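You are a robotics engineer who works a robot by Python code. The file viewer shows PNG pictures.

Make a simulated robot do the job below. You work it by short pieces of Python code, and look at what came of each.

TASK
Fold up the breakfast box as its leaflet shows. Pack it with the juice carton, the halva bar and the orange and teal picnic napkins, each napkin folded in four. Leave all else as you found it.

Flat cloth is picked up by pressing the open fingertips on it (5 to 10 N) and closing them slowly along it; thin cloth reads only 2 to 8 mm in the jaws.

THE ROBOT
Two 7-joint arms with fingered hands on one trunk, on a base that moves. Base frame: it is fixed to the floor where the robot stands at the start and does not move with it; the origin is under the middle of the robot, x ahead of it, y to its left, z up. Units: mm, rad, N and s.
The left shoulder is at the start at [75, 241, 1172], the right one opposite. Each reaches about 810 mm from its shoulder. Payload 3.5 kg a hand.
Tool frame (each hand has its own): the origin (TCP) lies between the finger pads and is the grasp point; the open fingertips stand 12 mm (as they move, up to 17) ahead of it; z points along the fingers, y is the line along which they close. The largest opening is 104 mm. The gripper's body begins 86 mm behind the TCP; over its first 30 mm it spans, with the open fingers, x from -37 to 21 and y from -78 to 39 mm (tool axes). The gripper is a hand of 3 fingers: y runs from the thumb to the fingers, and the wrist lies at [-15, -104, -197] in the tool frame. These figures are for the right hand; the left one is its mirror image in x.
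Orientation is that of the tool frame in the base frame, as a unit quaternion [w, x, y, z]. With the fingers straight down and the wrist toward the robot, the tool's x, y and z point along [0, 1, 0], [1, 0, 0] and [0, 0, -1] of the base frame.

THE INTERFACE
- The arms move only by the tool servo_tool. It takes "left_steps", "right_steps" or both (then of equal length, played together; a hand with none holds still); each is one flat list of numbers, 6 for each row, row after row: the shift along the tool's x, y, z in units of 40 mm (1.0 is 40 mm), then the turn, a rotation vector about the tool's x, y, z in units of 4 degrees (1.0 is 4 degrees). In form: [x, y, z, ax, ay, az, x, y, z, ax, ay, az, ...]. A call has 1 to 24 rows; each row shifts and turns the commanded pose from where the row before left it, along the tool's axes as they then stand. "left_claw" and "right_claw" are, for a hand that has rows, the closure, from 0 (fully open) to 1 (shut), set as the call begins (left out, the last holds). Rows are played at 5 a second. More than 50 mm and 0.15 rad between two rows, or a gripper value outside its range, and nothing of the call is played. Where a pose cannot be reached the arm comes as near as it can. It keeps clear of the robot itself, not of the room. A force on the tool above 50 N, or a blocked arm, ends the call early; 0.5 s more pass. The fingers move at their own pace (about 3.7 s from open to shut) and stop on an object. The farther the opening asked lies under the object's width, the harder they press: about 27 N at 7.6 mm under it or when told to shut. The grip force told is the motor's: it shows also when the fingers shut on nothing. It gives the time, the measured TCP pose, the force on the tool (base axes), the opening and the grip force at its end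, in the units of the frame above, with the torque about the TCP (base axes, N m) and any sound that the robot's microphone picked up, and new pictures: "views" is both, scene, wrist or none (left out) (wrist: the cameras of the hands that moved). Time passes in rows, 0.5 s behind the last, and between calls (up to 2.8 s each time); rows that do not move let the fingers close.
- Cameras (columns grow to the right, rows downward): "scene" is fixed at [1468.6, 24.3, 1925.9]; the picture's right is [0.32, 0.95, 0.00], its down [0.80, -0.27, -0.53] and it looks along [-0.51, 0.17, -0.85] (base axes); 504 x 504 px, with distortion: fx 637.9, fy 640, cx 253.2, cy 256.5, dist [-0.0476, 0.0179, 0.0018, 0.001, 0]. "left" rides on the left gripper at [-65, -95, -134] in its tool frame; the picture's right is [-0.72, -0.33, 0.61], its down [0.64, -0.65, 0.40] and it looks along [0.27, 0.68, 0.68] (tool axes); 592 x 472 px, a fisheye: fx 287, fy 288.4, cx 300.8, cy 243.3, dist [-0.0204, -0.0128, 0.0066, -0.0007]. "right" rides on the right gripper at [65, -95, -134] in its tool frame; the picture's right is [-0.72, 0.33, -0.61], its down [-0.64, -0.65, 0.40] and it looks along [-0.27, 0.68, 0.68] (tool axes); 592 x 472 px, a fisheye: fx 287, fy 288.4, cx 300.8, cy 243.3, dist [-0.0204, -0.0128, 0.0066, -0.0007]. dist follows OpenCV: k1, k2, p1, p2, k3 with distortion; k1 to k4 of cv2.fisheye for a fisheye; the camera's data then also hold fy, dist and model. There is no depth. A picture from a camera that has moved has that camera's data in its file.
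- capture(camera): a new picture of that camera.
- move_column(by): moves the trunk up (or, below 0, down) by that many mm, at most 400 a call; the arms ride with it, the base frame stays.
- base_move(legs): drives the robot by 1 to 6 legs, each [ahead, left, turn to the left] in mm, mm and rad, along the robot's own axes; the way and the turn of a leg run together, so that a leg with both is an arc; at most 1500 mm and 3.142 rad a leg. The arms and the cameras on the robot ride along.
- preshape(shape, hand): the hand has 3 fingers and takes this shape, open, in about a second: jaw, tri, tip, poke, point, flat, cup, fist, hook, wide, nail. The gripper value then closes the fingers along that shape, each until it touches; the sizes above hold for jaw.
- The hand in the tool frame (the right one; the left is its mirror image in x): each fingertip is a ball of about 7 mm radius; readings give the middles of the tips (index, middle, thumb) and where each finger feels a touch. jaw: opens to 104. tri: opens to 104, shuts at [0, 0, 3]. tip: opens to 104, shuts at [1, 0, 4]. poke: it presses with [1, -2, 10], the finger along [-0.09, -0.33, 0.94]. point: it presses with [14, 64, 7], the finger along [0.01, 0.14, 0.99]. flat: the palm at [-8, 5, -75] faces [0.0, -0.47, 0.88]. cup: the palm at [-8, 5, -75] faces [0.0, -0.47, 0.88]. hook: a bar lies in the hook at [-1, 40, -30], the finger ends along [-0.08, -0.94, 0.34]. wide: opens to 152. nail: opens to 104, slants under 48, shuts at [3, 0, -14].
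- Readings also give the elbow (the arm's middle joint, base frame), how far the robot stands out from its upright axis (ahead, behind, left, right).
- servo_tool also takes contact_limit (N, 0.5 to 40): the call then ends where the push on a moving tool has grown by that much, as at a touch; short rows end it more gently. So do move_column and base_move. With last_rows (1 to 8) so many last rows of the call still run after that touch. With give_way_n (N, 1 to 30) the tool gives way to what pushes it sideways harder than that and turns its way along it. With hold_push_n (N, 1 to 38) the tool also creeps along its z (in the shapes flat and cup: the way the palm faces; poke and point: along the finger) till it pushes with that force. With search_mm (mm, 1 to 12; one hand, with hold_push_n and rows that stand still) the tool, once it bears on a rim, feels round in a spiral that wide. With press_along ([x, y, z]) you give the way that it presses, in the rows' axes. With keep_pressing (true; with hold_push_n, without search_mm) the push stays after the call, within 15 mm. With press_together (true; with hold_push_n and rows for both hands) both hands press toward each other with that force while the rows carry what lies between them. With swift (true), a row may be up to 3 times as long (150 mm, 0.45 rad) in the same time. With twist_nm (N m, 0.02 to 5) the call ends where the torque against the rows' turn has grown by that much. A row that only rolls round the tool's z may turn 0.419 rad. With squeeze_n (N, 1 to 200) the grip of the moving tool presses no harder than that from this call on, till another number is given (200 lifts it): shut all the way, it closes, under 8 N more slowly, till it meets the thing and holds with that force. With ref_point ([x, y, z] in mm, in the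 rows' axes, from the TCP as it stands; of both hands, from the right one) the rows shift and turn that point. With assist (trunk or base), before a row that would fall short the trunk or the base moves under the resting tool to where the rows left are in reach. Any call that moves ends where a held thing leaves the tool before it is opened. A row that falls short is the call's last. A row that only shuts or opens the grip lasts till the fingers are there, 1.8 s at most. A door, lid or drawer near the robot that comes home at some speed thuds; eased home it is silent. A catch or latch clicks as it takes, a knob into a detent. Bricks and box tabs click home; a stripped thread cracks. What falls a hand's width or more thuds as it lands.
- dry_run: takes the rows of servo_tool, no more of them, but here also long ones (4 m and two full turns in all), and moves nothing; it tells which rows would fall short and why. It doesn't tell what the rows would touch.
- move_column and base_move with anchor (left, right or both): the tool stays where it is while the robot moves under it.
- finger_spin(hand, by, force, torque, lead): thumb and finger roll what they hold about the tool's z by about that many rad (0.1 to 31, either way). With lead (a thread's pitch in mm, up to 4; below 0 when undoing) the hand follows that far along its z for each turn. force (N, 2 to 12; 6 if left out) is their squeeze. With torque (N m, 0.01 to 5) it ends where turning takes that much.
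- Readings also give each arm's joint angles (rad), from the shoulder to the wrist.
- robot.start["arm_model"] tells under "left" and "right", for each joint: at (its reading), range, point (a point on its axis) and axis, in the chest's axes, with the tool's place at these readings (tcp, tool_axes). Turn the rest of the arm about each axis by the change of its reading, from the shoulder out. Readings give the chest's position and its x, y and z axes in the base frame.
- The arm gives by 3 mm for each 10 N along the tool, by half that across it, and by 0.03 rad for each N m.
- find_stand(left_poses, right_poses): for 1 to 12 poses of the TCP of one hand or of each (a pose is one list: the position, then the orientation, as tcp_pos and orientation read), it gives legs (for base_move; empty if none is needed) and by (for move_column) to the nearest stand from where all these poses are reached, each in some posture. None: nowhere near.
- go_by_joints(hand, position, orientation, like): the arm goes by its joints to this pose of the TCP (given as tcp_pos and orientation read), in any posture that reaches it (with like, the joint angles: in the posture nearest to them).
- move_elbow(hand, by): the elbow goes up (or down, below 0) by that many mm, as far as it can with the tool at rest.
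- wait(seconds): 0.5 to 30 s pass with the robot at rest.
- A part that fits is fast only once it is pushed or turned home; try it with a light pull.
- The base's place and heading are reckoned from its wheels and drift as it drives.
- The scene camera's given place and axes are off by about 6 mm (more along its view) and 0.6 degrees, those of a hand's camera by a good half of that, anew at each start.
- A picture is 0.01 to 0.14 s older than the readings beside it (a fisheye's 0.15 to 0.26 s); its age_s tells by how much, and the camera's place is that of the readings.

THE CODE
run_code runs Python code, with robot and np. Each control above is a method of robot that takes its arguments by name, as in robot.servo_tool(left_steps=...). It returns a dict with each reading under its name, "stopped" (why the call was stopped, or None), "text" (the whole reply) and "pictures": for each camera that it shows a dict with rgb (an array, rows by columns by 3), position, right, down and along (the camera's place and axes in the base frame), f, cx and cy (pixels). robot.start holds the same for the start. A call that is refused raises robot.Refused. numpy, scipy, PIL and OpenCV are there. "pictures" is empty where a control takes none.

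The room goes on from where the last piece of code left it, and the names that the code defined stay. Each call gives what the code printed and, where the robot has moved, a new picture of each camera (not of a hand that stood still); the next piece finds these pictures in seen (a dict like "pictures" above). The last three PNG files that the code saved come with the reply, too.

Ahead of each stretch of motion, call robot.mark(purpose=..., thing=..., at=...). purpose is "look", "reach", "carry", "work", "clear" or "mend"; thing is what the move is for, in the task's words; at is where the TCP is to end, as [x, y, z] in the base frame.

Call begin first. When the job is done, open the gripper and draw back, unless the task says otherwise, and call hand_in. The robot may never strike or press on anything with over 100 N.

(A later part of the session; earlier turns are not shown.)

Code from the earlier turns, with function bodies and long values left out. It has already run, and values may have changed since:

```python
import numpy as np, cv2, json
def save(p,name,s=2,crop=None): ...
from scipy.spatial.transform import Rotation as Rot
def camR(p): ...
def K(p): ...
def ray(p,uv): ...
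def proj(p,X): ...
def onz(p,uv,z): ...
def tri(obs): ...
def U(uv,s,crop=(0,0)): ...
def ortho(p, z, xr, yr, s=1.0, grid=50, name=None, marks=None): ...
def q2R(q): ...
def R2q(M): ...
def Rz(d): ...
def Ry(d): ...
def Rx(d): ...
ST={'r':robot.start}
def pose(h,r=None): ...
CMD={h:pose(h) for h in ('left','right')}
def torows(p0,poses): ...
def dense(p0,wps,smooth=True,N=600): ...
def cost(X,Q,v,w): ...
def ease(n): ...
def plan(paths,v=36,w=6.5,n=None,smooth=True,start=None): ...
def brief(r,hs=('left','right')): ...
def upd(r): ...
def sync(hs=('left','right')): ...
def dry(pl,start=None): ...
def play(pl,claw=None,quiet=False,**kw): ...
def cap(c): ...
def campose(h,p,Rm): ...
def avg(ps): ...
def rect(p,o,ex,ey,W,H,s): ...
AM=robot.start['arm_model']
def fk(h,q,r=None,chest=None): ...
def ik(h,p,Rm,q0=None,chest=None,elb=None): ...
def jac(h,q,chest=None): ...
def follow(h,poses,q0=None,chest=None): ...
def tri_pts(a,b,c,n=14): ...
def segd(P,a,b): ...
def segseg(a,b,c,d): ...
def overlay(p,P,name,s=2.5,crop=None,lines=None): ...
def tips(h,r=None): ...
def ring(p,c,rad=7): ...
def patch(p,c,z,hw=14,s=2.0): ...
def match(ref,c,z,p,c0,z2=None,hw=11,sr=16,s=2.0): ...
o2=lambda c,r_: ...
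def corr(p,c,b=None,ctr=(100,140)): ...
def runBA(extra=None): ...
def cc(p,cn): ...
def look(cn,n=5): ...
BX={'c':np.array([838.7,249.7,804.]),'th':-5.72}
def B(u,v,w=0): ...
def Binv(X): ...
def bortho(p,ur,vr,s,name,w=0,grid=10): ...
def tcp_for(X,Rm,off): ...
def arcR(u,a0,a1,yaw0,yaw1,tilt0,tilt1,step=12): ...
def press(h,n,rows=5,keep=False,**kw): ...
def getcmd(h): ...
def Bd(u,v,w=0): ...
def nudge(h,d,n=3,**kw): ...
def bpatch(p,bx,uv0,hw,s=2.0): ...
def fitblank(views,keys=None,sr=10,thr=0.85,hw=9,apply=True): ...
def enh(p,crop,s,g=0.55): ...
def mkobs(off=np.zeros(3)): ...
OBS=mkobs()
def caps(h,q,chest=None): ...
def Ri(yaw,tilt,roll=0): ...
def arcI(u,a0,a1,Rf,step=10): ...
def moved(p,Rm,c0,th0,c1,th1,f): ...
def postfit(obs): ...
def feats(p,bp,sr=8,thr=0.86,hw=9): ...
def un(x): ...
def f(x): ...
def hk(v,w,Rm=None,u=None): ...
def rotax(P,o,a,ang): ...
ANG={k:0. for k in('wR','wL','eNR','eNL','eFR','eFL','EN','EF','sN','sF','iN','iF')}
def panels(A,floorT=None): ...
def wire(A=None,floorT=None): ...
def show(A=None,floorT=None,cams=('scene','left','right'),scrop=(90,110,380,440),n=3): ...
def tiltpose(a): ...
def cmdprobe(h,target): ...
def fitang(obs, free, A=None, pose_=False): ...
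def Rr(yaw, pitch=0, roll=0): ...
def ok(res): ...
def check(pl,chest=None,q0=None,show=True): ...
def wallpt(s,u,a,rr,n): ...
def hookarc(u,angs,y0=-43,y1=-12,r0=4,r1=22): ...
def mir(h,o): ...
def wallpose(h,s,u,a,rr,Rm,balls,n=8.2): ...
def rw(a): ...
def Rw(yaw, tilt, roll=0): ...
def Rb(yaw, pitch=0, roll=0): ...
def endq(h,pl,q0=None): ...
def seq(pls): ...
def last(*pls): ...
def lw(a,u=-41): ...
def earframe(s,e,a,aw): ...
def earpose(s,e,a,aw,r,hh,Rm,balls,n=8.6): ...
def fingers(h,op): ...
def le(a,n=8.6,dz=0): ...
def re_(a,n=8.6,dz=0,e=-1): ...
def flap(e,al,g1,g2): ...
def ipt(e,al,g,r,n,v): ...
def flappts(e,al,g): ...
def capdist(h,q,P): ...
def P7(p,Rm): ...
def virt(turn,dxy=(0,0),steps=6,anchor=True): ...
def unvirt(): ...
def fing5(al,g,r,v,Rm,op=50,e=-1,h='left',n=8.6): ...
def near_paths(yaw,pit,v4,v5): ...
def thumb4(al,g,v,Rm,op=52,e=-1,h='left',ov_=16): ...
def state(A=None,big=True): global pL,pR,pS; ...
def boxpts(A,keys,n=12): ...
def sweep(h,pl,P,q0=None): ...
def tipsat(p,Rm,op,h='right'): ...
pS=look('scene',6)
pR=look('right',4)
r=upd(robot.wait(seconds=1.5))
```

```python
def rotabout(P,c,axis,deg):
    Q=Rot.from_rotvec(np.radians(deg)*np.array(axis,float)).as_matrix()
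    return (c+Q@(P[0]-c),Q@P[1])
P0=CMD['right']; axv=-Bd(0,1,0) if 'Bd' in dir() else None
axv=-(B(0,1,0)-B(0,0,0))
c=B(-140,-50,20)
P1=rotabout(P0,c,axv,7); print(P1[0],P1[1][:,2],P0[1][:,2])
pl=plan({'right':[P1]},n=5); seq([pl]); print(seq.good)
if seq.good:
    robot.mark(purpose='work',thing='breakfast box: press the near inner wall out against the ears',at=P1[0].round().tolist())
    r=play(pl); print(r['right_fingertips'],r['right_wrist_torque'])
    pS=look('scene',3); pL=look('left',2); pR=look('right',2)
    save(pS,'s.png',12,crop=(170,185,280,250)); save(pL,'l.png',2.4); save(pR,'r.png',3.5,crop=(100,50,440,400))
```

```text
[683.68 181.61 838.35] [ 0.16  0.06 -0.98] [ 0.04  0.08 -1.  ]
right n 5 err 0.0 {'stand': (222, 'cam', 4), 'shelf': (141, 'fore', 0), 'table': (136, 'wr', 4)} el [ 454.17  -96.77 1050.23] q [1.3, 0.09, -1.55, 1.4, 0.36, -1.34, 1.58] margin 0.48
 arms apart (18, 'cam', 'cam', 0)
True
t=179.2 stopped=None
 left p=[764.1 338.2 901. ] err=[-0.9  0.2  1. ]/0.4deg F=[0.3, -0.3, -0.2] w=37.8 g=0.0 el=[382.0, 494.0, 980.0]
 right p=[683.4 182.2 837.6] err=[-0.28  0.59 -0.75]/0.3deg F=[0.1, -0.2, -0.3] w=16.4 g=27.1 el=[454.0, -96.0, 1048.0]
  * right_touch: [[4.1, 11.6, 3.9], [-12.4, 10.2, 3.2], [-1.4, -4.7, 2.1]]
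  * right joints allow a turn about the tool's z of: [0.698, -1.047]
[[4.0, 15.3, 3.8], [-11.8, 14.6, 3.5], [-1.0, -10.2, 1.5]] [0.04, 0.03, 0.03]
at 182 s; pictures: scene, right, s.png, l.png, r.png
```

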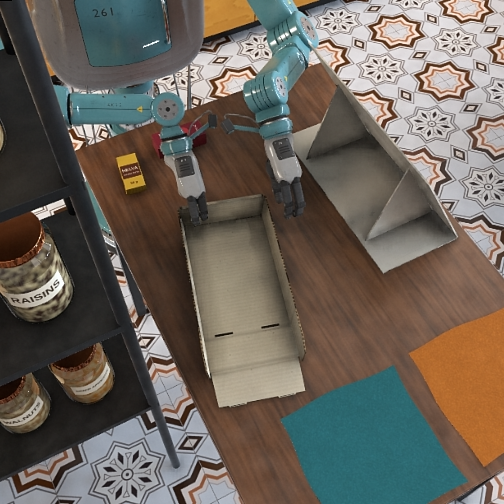

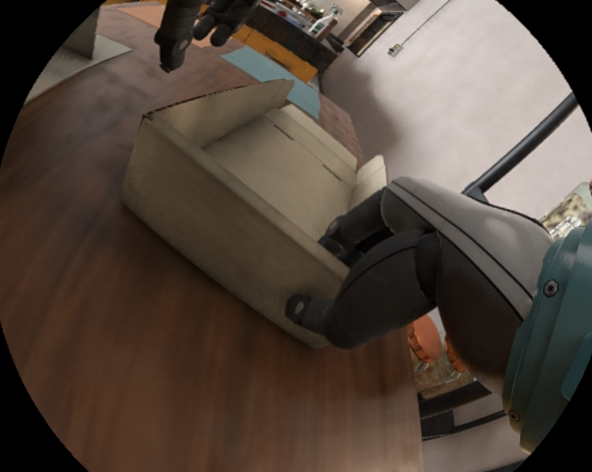

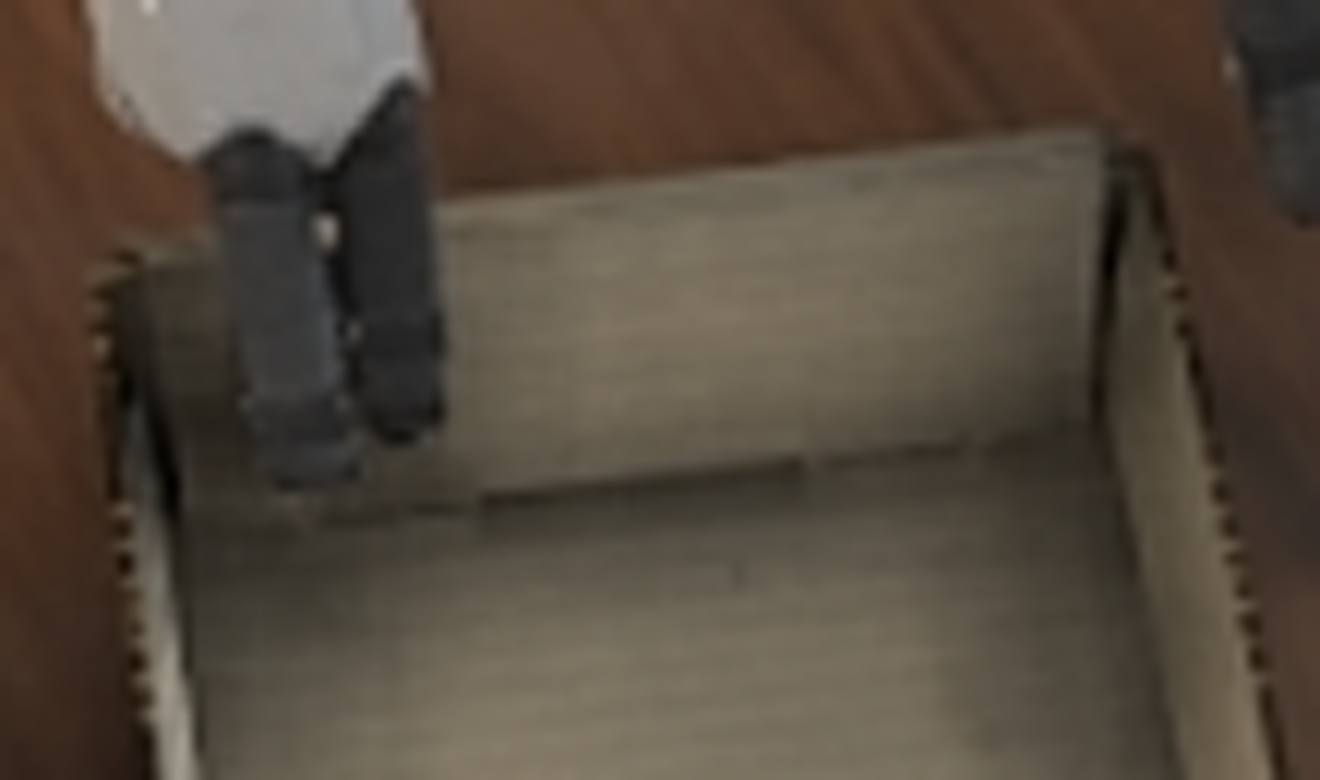

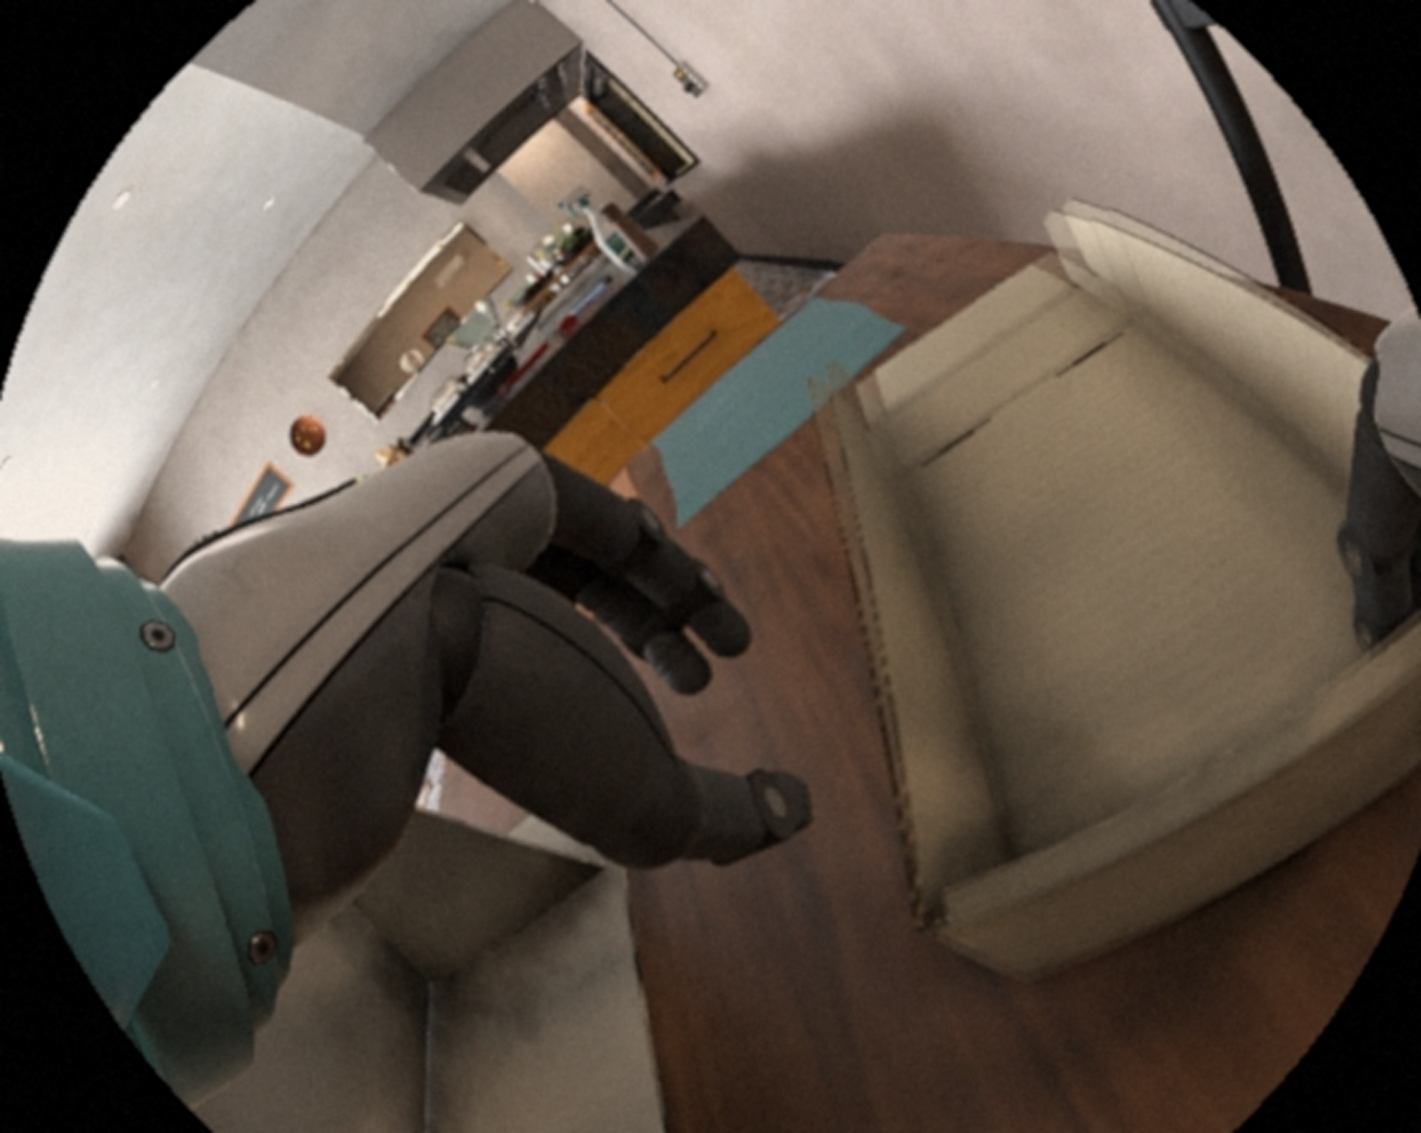

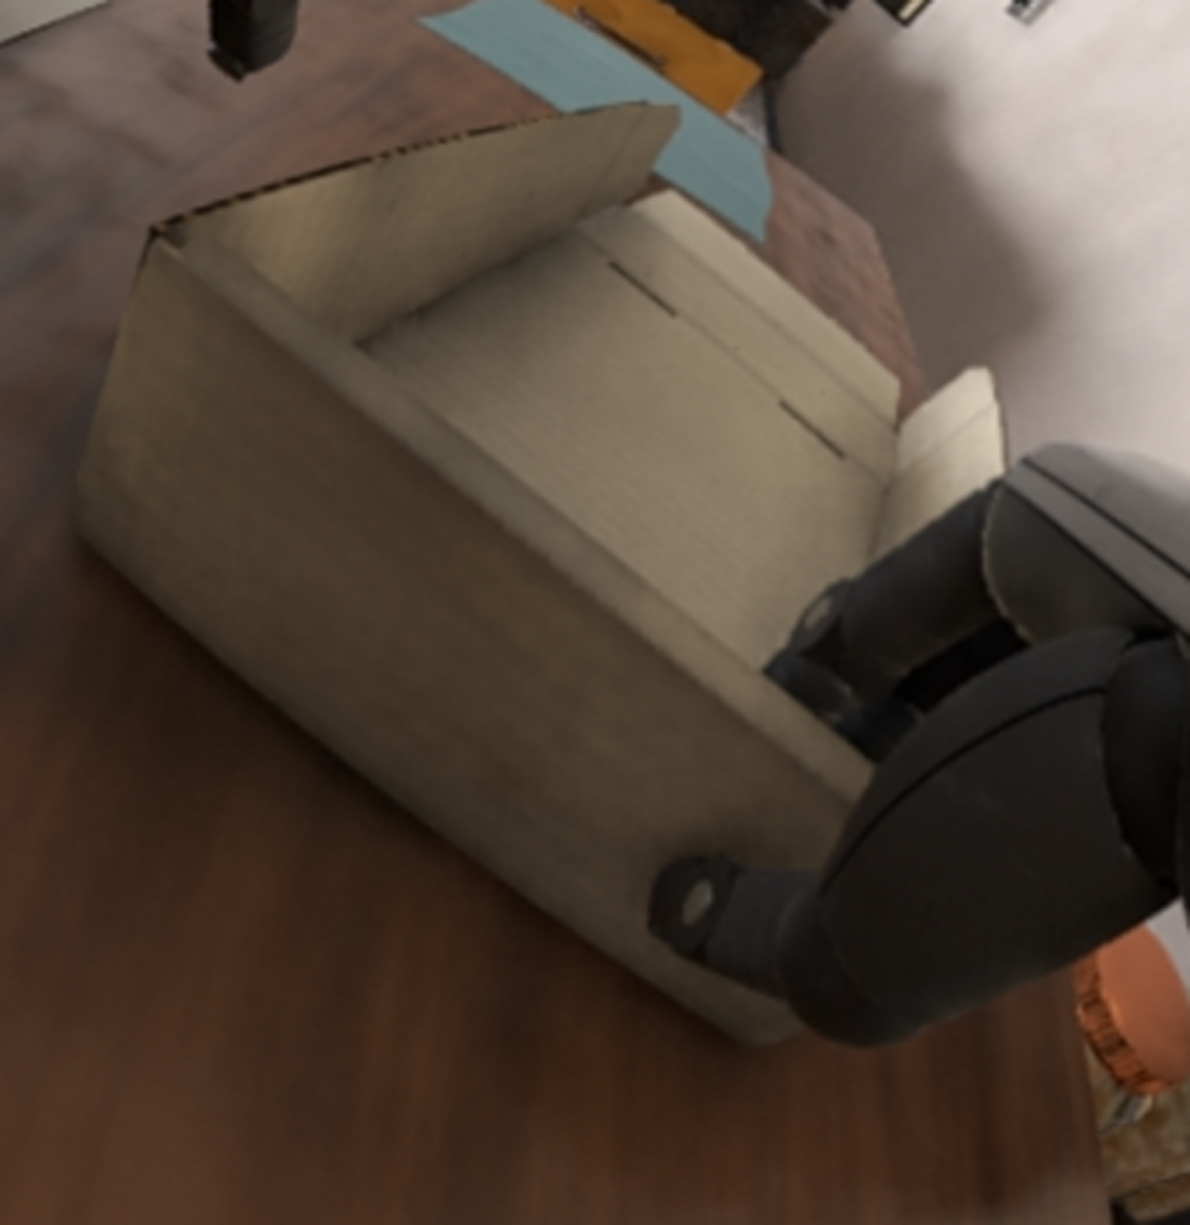

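```python
r=upd(robot.wait(seconds=0.5)); brief(r); print(r['right_fingertips'], r['right_wrist_torque']); print([k for k in r if 'sound' in k or 'hear' in k])
pS=look('scene',4); pL=look('left',3); pR=look('right',3)
fitblank([pS],keys=['sFL0','sFL1','sFR0','sFR1','cFL','cFR','iFL','iFR'],sr=25)
print([Binv(t).round(1) for t in tips('right')])
ANG.update(sN=70,iN=105,EN=91,wL=85,wR=85)
save(pS,'s.png',12,crop=(170,185,280,250)); overlay(pL,None,'l.png',3,(260,40,592,440),wire(ANG)); overlay(pR,None,'r.png',3.5,(100,50,440,400),wire(ANG))
```

```text
t=182.1 stopped=None
 left p=[764.  338.2 901. ] err=[-1.   0.2  1. ]/0.4deg F=[0.3, -0.3, 0.0] w=37.8 g=0.1 el=[382.0, 494.0, 980.0]
 right p=[683.7 181.9 837.5] err=[ 0.02  0.29 -0.85]/0.4deg F=[0.2, -0.1, -0.3] w=12.7 g=26.9 el=[454.0, -96.0, 1048.0]
  * left_mean force: [0.11, -0.34, -0.03]
  * right_mean force: [0.09, -0.18, -0.21]
  * right_touch: [[4.8, 7.2, 3.0], [-11.6, 6.4, 2.2], [-1.3, -2.2, 0.9]]
[[4.8, 10.8, 3.9], [-10.4, 12.3, 1.7], [-0.6, -7.3, -0.2]] [0.0, 0.01, 0.0]
[]
fit n=5 [825.81, 213.65, -7.24] med res 0.10
[array([-125.8,  -44.1,   32.9]), array([-124.3,  -59.4,   34.1]), array([-144.2,  -50.1,   33.7])]
at 182 s; pictures: scene, s.png, l.png, r.png
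```

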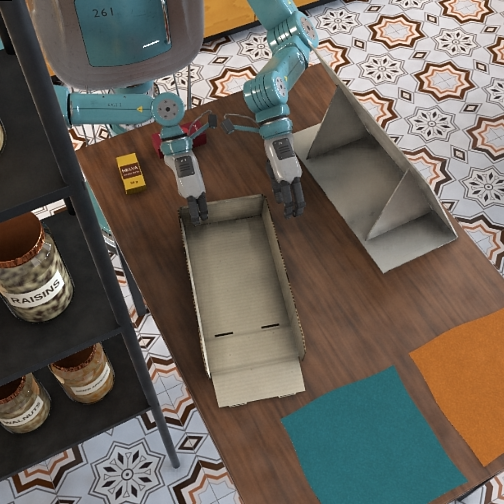

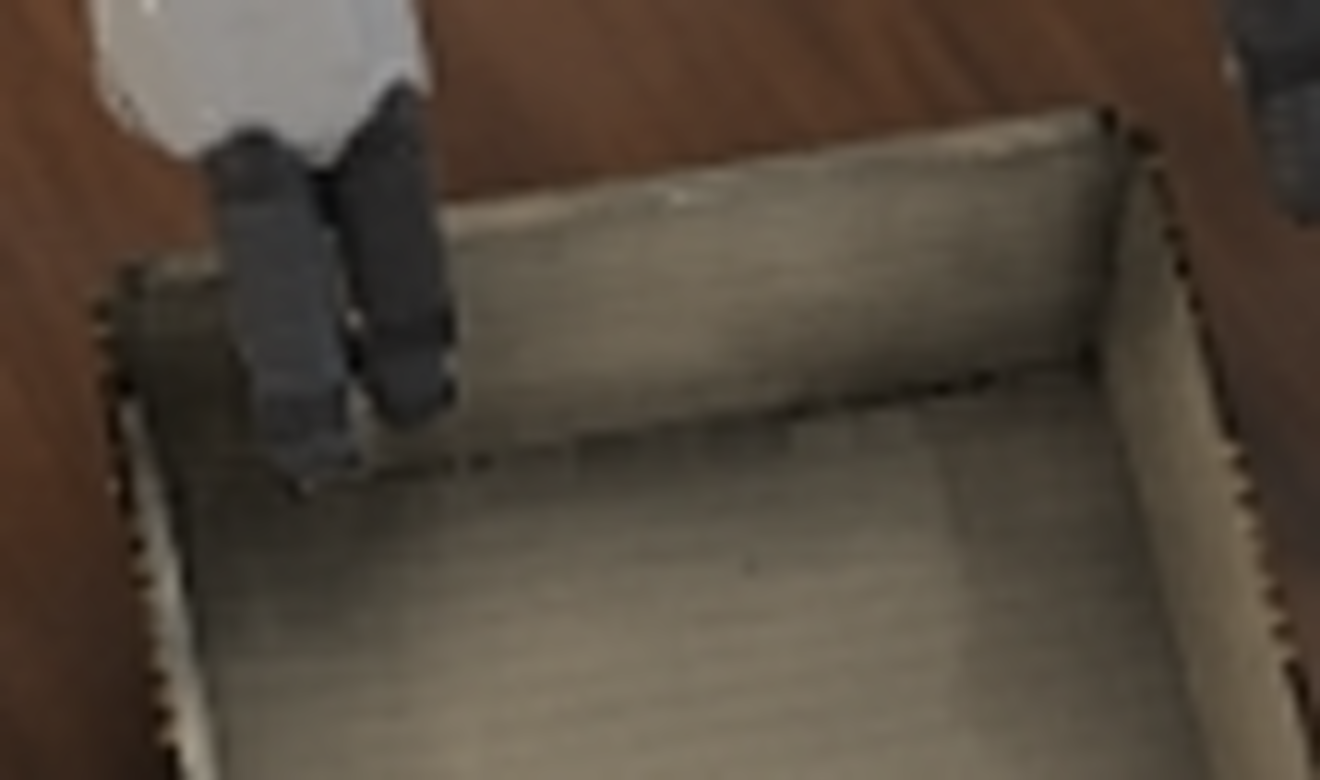

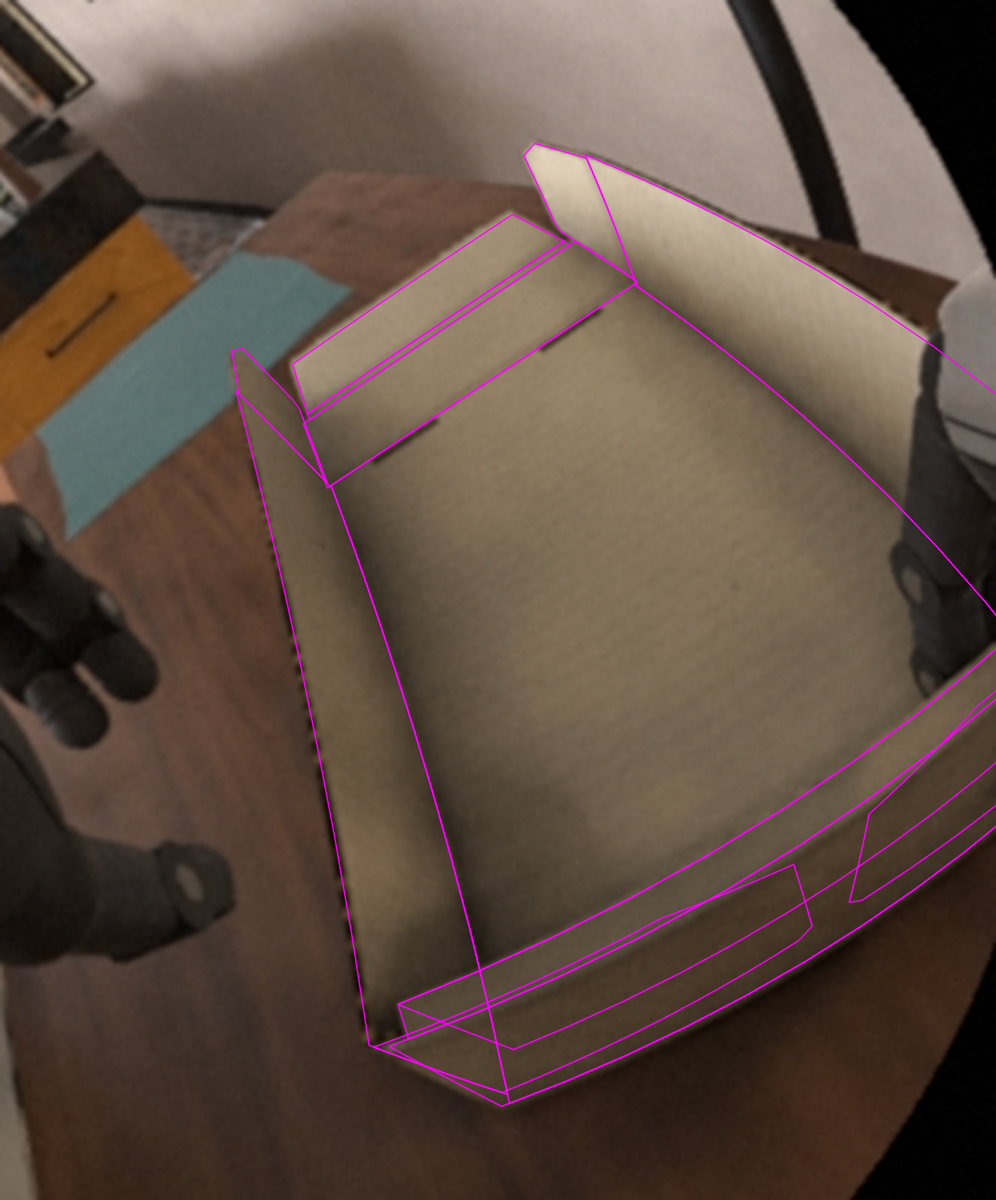

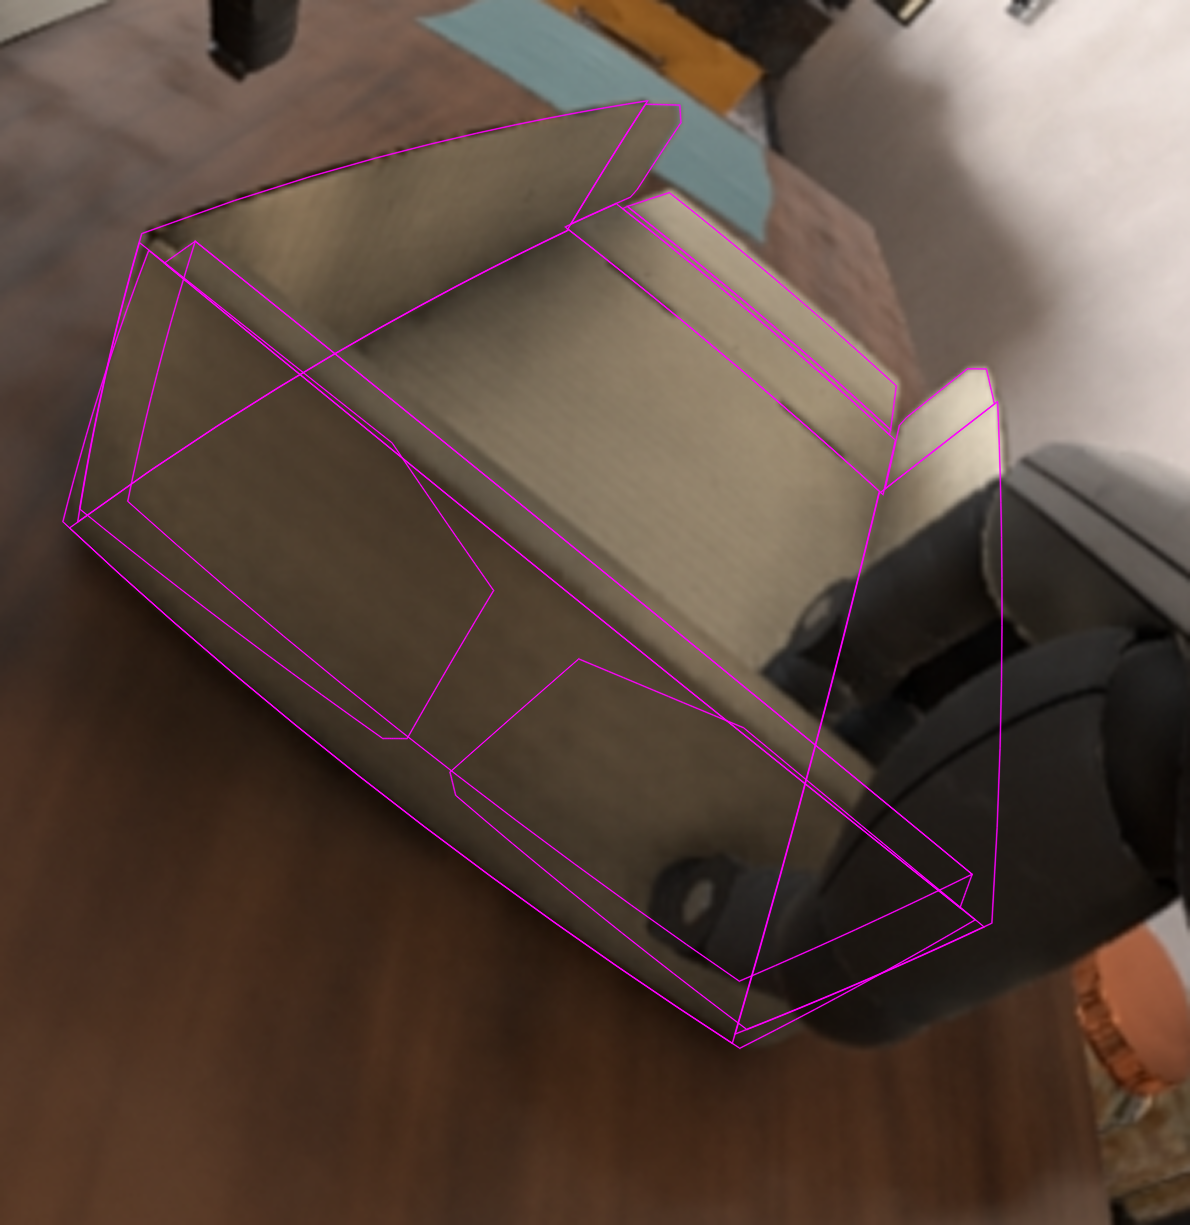

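```python
P0=CMD['right']; axv=-(B(0,1,0)-B(0,0,0))
c=P0[0]+P0[1]@np.array([0,-3,1.])
P1=rotabout(P0,c,axv,-11)
pl=plan({'right':[P1]},n=9); seq([pl]); print(seq.good)
if seq.good:
    robot.mark(purpose='work',thing='breakfast box: press the near inner wall down till its tabs click',at=(P1[0]-[0,0,4]).round().tolist())
    r=play(pl,hold_push_n=16); print(r['right_fingertips'],r['right_wrist_torque']); print(r['text'][:400])
    pS=look('scene',3); pL=look('left',2); pR=look('right',2)
    save(pS,'s.png',12,crop=(170,185,280,250)); save(pL,'l.png',4,crop=(350,200,592,440)); save(pR,'r.png',3.5,crop=(100,80,440,400))
```

```text
right n 9 err 0.0 {'stand': (222, 'cam', 0), 'shelf': (134, 'fore', 8), 'table': (136, 'wr', 0)} el [ 457.7   -88.88 1058.29] q [1.32, 0.07, -1.46, 1.28, 0.58, -1.32, 1.42] margin 0.47
 arms apart (4, 'cam', 'cam', 8)
False
at 182 s; pictures: none, as the robot has not moved
```

```python
P1=rotabout(P0,c,axv,-9.5)
pl=plan({'right':[P1]},n=9); seq([pl])
robot.mark(purpose='work',thing='breakfast box: press the near inner wall down till its tabs click',at=(P1[0]-[0,0,4]).round().tolist())
r=play(pl,hold_push_n=16); print(r['right_fingertips'],r['right_wrist_torque']); print([ (k,v) for k,v in r.items() if 'sound' in k])
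pS=look('scene',3); pL=look('left',2); pR=look('right',2)
save(pS,'s.png',12,crop=(170,185,280,250)); save(pL,'l.png',4,crop=(350,200,592,440)); save(pR,'r.png',3.5,crop=(100,80,440,400))
```

```text
right n 9 err 0.0 {'stand': (222, 'cam', 0), 'shelf': (137, 'fore', 8), 'table': (136, 'wr', 0)} el [ 457.23  -90.42 1057.04] q [1.32, 0.07, -1.47, 1.3, 0.55, -1.32, 1.44] margin 0.47
 arms apart (9, 'cam', 'cam', 8)
t=184.1 stopped=None
 left p=[763.2 337.3 901.8] err=[-1.8 -0.7  1.8]/0.5deg F=[0.4, -0.5, 0.0] w=37.8 g=0.0 el=[382.0, 494.0, 980.0]
 right p=[686.  182.4 834. ] err=[ 2.12  0.82 -3.87]/0.8deg F=[-3.0, -3.6, 15.2] w=13.0 g=27.2 el=[456.0, -87.0, 1054.0]
  * right_touch: [[4.8, 6.2, 2.3], [-11.2, 6.1, 2.0], [-1.0, -3.6, -0.2]]
  * right joints allow a turn about the tool's z of: [0.524, -1.745]
  * heard: click, click
[[5.1, 11.0, 1.9], [-10.7, 11.2, 2.5], [-0.6, -7.3, -0.2]] [0.04, -0.14, -0.02]
[]
at 184 s; pictures: scene, right, s.png, l.png, r.png
```

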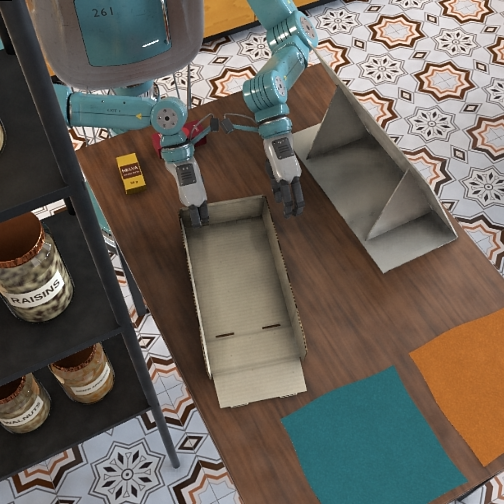

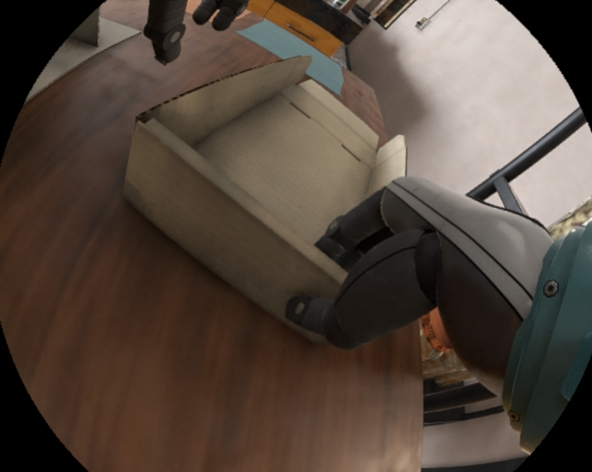

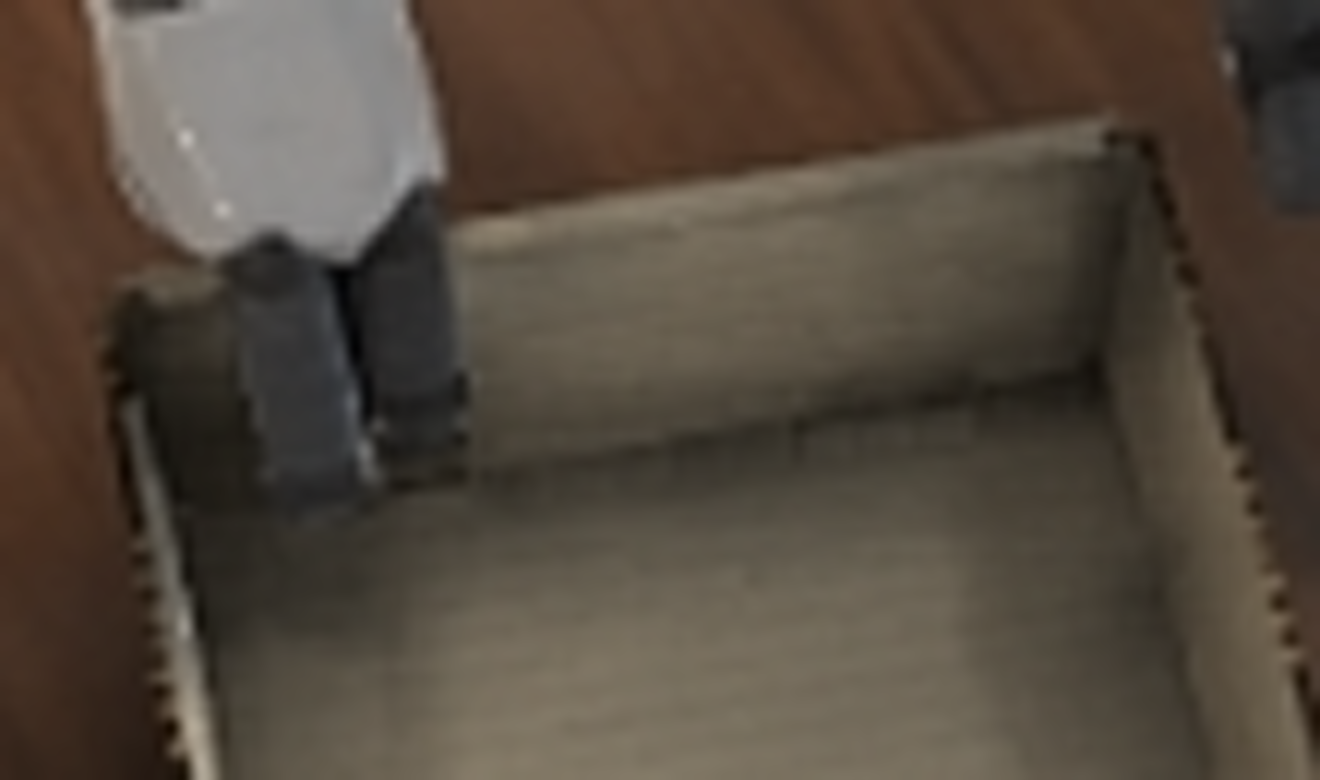

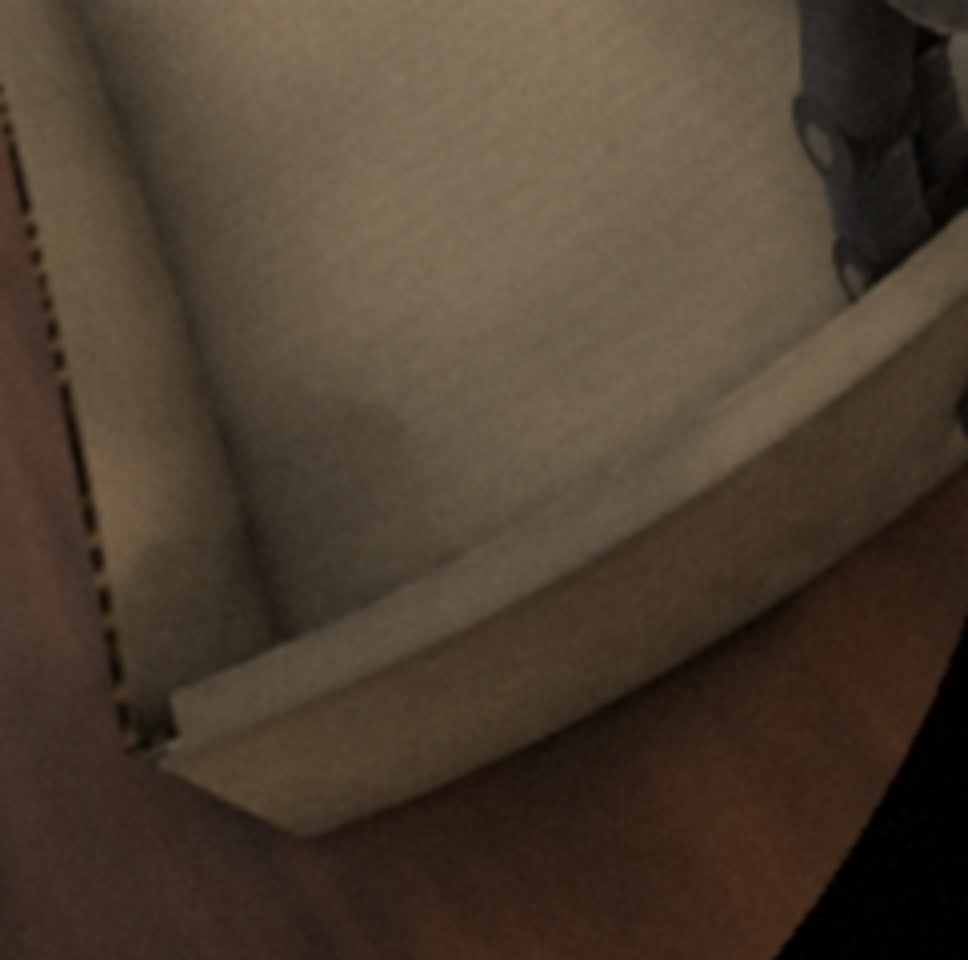

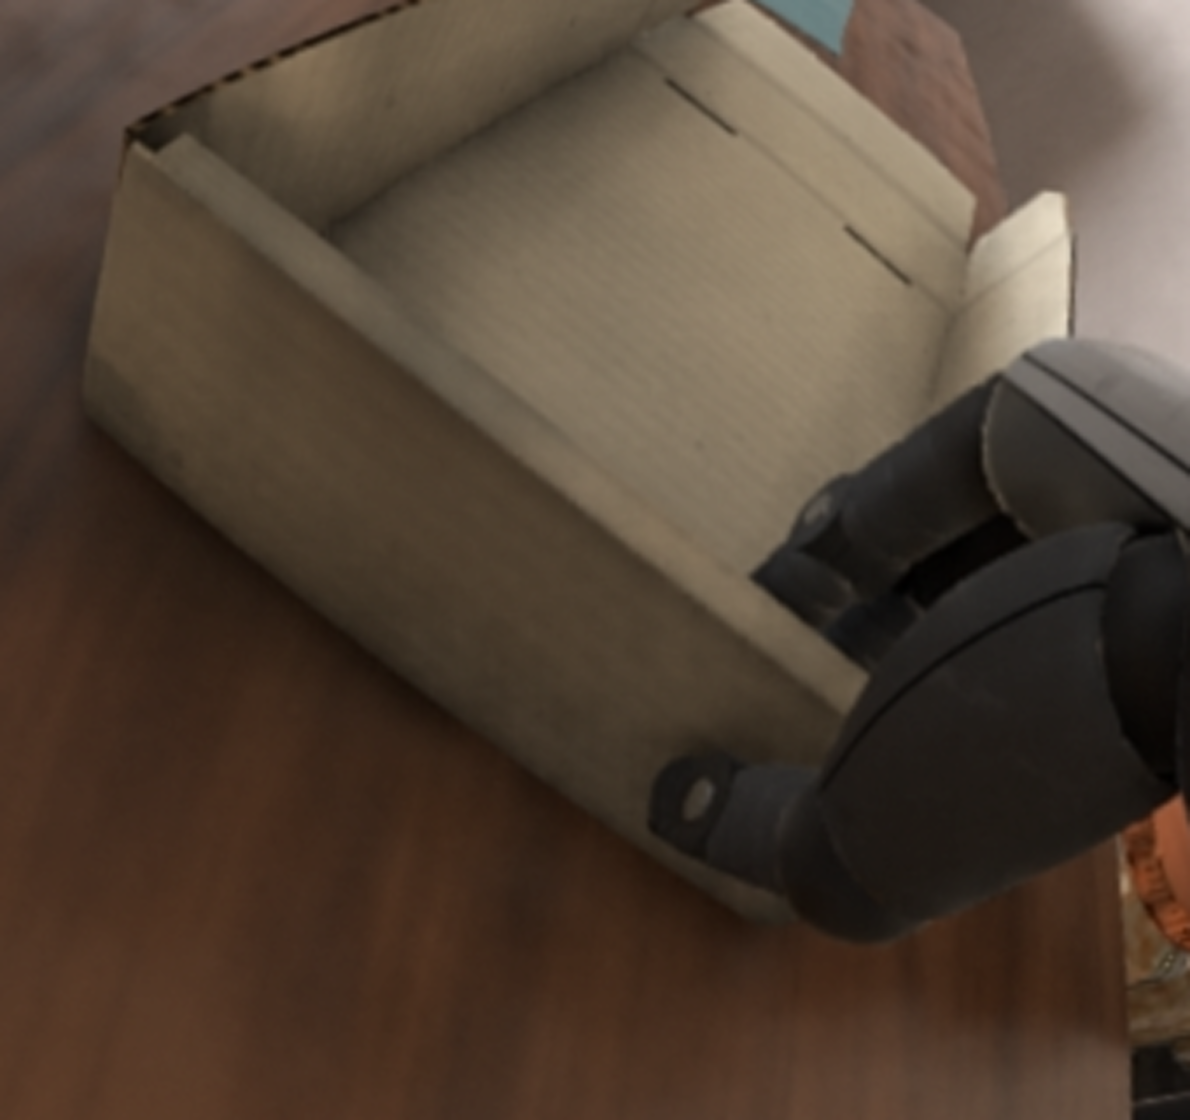

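```python
print(getcmd('right'), ST['r']['right_tcp_pos'])
fitblank([look('scene',3)],keys=['sFL0','sFL1','sFR0','sFR1','cFL','cFR','iFL','iFR'],sr=12)
print([Binv(t).round(1) for t in tips('right')])
def quat(Rm):
    x,y,z,w=Rot.from_matrix(Rm).as_quat(); return [w,x,y,z]
for pit in (0,15):
  for x in (820,850,880,910,940):
    t=robot.find_stand(left_poses=[[x,300,830]+quat(Rr(0,pit,0))])
    print(pit,x,{k:v for k,v in t.items() if k not in('text','pictures','stopped')})
```

```text
[685.5  182.34 825.39] [686.0, 182.4, 834.0]
fit n=6 [827.54, 214.01, -6.77] med res 0.20
[array([-125.9,  -42.8,   29.8]), array([-125.5,  -58.5,   27.8]), array([-144.1,  -48.7,   31.3])]
0 820 {'legs': [], 'by': -200.0}
0 850 {'legs': [[0.0, 0.0, -0.524]], 'by': -100.0}
0 880 {'legs': [[0.0, 0.0, -0.524]], 'by': -100.0}
0 910 {'legs': [[0.0, 0.0, -0.524]], 'by': -200.0}
0 940 {'legs': [[0.0, 0.0, -0.524]], 'by': -200.0}
15 820 {'legs': [], 'by': -100.0}
15 850 {'legs': [], 'by': -200.0}
15 880 {'legs': [[0.0, 0.0, -0.262]], 'by': -100.0}
15 910 {'legs': [[0.0, 0.0, -0.524]], 'by': -100.0}
15 940 {'legs': [[0.0, 0.0, -0.524]], 'by': -200.0}
at 184 s; pictures: scene
```

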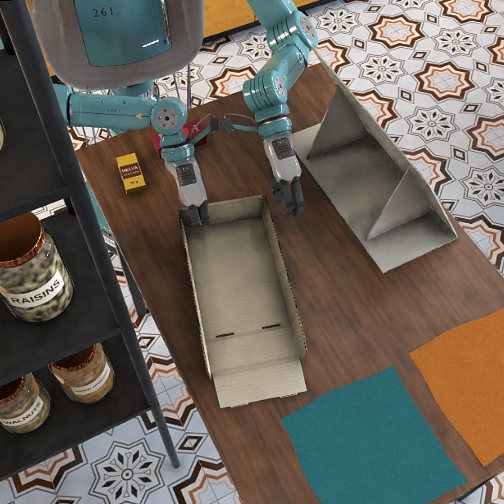

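```python
def boxmove(P,c1,th1):
    T=Rz(th1-BX['th']); c1=np.array([c1[0],c1[1],BX['c'][2]])
    return (c1+T@(P[0]-BX['c']),T@P[1])
TH1=2.0; C1=np.array([514,224.])+139.5*np.array([np.cos(np.radians(TH1)),np.sin(np.radians(TH1))])
Pfree=(np.array([686.0,182.3,837.0]),CMD['right'][1])
PR1=boxmove(Pfree,C1,TH1); print(C1,PR1[0])
LH=(np.array([822,322,895.]),Rz(TH1)@Rr(30,4,0))
pl=plan({'right':[Pfree,PR1],'left':[(np.array([790,330,900.]),Rr(12,14,-1))]},v=22,w=4)
seq([pl]); print(seq.good,len(pl['right']))
REAL=ST['r']; CMDreal=dict(CMD); BX0={'c':BX['c'].copy(),'th':BX['th']}
R0=dict(REAL); R0['right_joint angles']=seq.q['right'].tolist(); R0['left_joint angles']=seq.q['left'].tolist()
REALtrue=REAL
for turn in (-17,-23,-30):
    REAL=R0; CMD['right']=pl['right'][-1]; CMD['left']=pl['left'][-1]
    print('turn',turn,virt(turn))
    print(' R q',np.round(ST['r']['right_joint angles'],2),'L sh',fk('left',ST['r']['left_joint angles'])[2][1].round())
    for pit in (0,8):
        Rm=Rr(0,pit,0); p=tcp_for(np.array([948,270,811.]),Rm,[10.6,37.3,-10.8])
        check(plan({'left':[(p,Rm)]}))
REAL=REALtrue; unvirt()
print(np.round(AM['right']['range'],2))
```

```text
[653.42 228.87] [518.37 175.95 837.  ]
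left n 10 err 0.0 {'stand': (23, 'fore', 0), 'shelf': (268, 'cam', 9), 'table': (125, 'up', 0)} el [408.57 455.8  994.08] q [0.99, 0.3, -0.69, 1.39, 0.1, -1.27, 0.82] margin 0.70
right n 10 err 0.0 {'stand': (226, 'cam', 0), 'shelf': (138, 'fore', 0), 'table': (142, 'wr', 0)} el [ 437.1  -139.75 1025.13] q [1.21, 0.23, -1.58, 1.98, 0.42, -1.63, 1.66] margin 0.37
 arms apart (11, 'cam', 'cam', 0)
True 10
turn -17 5.684341886080801e-13
 R q [ 1.23 -0.08 -1.62  1.71  0.46 -1.47  1.48] L sh [ 243.  351. 1173.]
left n 7 err 7.9 {'stand': (12, 'fore', 0), 'shelf': (210, 'cam', 6), 'table': (110, 'wr', 6)} el [ 527.22  319.54 1072.64] q [1.3, 0.23, -0.59, 0.28, 0.44, -0.72, 0.34] margin 0.24
 arms apart (77, 'up', 'cam', 6)
left n 7 err 0.0 {'stand': (13, 'fore', 0), 'shelf': (209, 'cam', 6), 'table': (94, 'cam', 6)} el [ 517.55  334.45 1045.89] q [1.2, 0.27, -0.62, 0.44, 0.33, -0.66, 0.47] margin 0.40
 arms apart (70, 'up', 'cam', 6)
turn -23 3.595093471822542e-13
 R q [ 1.23 -0.19 -1.64  1.61  0.48 -1.41  1.42] L sh [ 264.  334. 1173.]
left n 7 err 0.0 {'stand': (-3, 'up', 1), 'shelf': (206, 'cam', 6), 'table': (109, 'wr', 6)} el [ 538.09  339.52 1043.58] q [1.16, 0.43, -0.54, 0.57, 0.44, -0.88, 0.4] margin 0.53
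 arms apart (74, 'up', 'cam', 6)
left n 7 err 0.0 {'stand': (-2, 'fore', 0), 'shelf': (209, 'cam', 6), 'table': (94, 'cam', 6)} el [ 519.78  365.43 1013.37] q [1.01, 0.49, -0.55, 0.8, 0.33, -0.81, 0.57] margin 0.65
 arms apart (74, 'up', 'cam', 6)
turn -30 1.5478223931864354e-11
 R q [ 1.22 -0.31 -1.66  1.49  0.5  -1.34  1.34] L sh [ 287.  313. 1173.]
left n 7 err 0.0 {'stand': (-26, 'fore', 0), 'shelf': (206, 'cam', 6), 'table': (109, 'wr', 6)} el [ 542.76  365.8  1020.06] q [0.95, 0.65, -0.47, 0.87, 0.49, -0.98, 0.5] margin 0.60
 arms apart (75, 'up', 'cam', 6)
left n 7 err 0.0 {'stand': (-26, 'fore', 0), 'shelf': (209, 'cam', 6), 'table': (94, 'cam', 6)} el [ 525.99  385.03 1001.89] q [0.83, 0.69, -0.46, 1.02, 0.36, -0.87, 0.65] margin 0.60
 arms apart (76, 'up', 'cam', 6)
[[-1.15  2.97]
 [-0.4   2.57]
 [-2.57  2.57]
 [ 0.03  2.51]
 [-2.86  2.86]
 [-2.01  2.01]
 [-3.    3.  ]]
at 184 s; pictures: none, as the robot has not moved
```

```python
print({k:(v.shape,v.min(0).round(),v.max(0).round()) for k,v in OBS.items()})
```

```text
{'stand': ((890, 3), array([481., 458., 803.]), array([ 918.,  678., 1057.])), 'shelf': ((206, 3), array([678., -56., 700.]), array([ 941.,  -18., 1690.]))}
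at 184 s; pictures: none, as the robot has not moved
```

```python
def earp(s,a,yaw,aw=85,r=58,hh=40,op=45,pit=5,n=8.6,h='left',roll=0):
    Rm=Rb(yaw,pit,roll); bl=fingers(h,op)
    o,dw,de,ne=earframe(s,1,a,aw)
    X=B(*(o+hh*dw+r*de-n*ne)); nv=-Bd(*ne)
    p=X-Rm@((bl[0]+bl[1])/2)
    d=min((p+Rm@b-X)@nv for b in bl)
    return (p-d*nv,Rm)
def earpath(s,amax=160,aw=85,y0=30):
    A=[-9,20,45,70,95,120,145,amax]; Y=np.array([1,1,.9,.75,.55,.33,.13,0.03])*y0*s
    return [earp(s,a,y,aw) for a,y in zip(A,Y)]
def simfar(turn,nf,TH1,dxy=(0,0)):
    global REAL
    unvirt()
    C1=np.array(nf,float)+139.5*np.array([np.cos(np.radians(TH1)),np.sin(np.radians(TH1))])
    PR1=boxmove(Pfree,C1,TH1)
    pl=plan({'right':[Pfree,PR1],'left':[(np.array([800,315,900.]),Rr(22,10,0))]},v=22,w=4)
    seq([pl]); R0=dict(REALtrue); R0['right_joint angles']=seq.q['right'].tolist(); R0['left_joint angles']=seq.q['left'].tolist()
    REAL=R0; CMD['right']=pl['right'][-1]; CMD['left']=pl['left'][-1]; BX['c']=np.r_[C1,802.8]; BX['th']=TH1
    print('turn',turn,virt(turn,dxy),' R q',np.round(ST['r']['right_joint angles'],2))
    E1=earpath(1,174); E2=earpath(-1,174)
    p1=plan({'left':[(E1[0][0]+[0,0,45],E1[0][1]),E1[0]]}); p2=plan({'left':E1[1:]},start=last(p1))
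    p3=plan({'left':[(E1[-1][0]+[15,-25,42],Rb(-5,5)),(E2[0][0]+[0,0,45],E2[0][1]),E2[0]]},start=last(p2)); p4=plan({'left':E2[1:]},start=last(p3))
    Rm=Rb(0,8,0); ph=tcp_for(B(293,25,8),Rm,[10.6,37.3,-10.8])
    p5=plan({'left':[(E2[-1][0]+[15,25,45],Rb(0,5)),(ph+[0,0,50],Rm),(ph,Rm)]},start=last(p4))
    seq([p1,p2,p3,p4,p5])
    REAL=REALtrue; unvirt()
simfar(-18,(514,215),2)
```

```text
left n 10 err 0.0 {'stand': (24, 'fore', 0), 'shelf': (235, 'cam', 9), 'table': (125, 'up', 0)} el [ 430.98  413.94 1013.57] q [1.09, 0.16, -0.7, 1.19, 0.01, -1.38, 0.93] margin 0.56
right n 10 err 0.0 {'stand': (226, 'cam', 0), 'shelf': (138, 'fore', 0), 'table': (142, 'wr', 0)} el [ 435.74 -148.86 1025.58] q [1.21, 0.26, -1.58, 2.01, 0.41, -1.63, 1.66] margin 0.38
 arms apart (12, 'cam', 'cam', 0)
turn -18 4.0990372275064023e-13  R q [ 1.23 -0.07 -1.62  1.72  0.46 -1.46  1.47]
left n 4 err 0.0 {'stand': (23, 'up', 0), 'shelf': (225, 'cam', 3), 'table': (125, 'up', 3)} el [470.09 416.91 980.53] q [0.84, 0.5, -0.47, 1.36, 0.03, -1.51, 1.11] margin 0.39
 arms apart (108, 'up', 'cam', 3)
left n 8 err 0.0 {'stand': (38, 'fore', 7), 'shelf': (169, 'cam', 2), 'table': (101, 'up', 5)} el [403.6  500.89 964.03] q [0.49, 0.74, -0.44, 1.99, 0.25, -1.45, 0.93] margin 0.43
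 arms apart (48, 'cam', 'hand', 6)
left n 10 err 0.0 {'stand': (20, 'up', 2), 'shelf': (119, 'fing', 7), 'table': (111, 'up', 0)} el [ 497.11  360.66 1003.13] q [1.02, 0.36, -0.67, 1.14, 0.54, -1.02, 0.26] margin 0.50
 arms apart (57, 'cam', 'hand', 0)
left n 8 err 0.0 {'stand': (33, 'up', 2), 'shelf': (136, 'hand', 0), 'table': (91, 'up', 7)} el [442.88 391.82 946.59] q [0.72, 0.4, -0.67, 1.79, 0.06, -1.57, 0.97] margin 0.43
 arms apart (31, 'fore', 'wr', 7)
left n 11 err 0.0 {'stand': (49, 'up', 4), 'shelf': (143, 'cam', 0), 'table': (93, 'cam', 10)} el [ 516.66  329.29 1036.89] q [1.16, 0.27, -0.58, 0.51, 0.23, -0.73, 0.58] margin 0.36
 arms apart (39, 'fore', 'wr', 0)
at 184 s; pictures: none, as the robot has not moved
```

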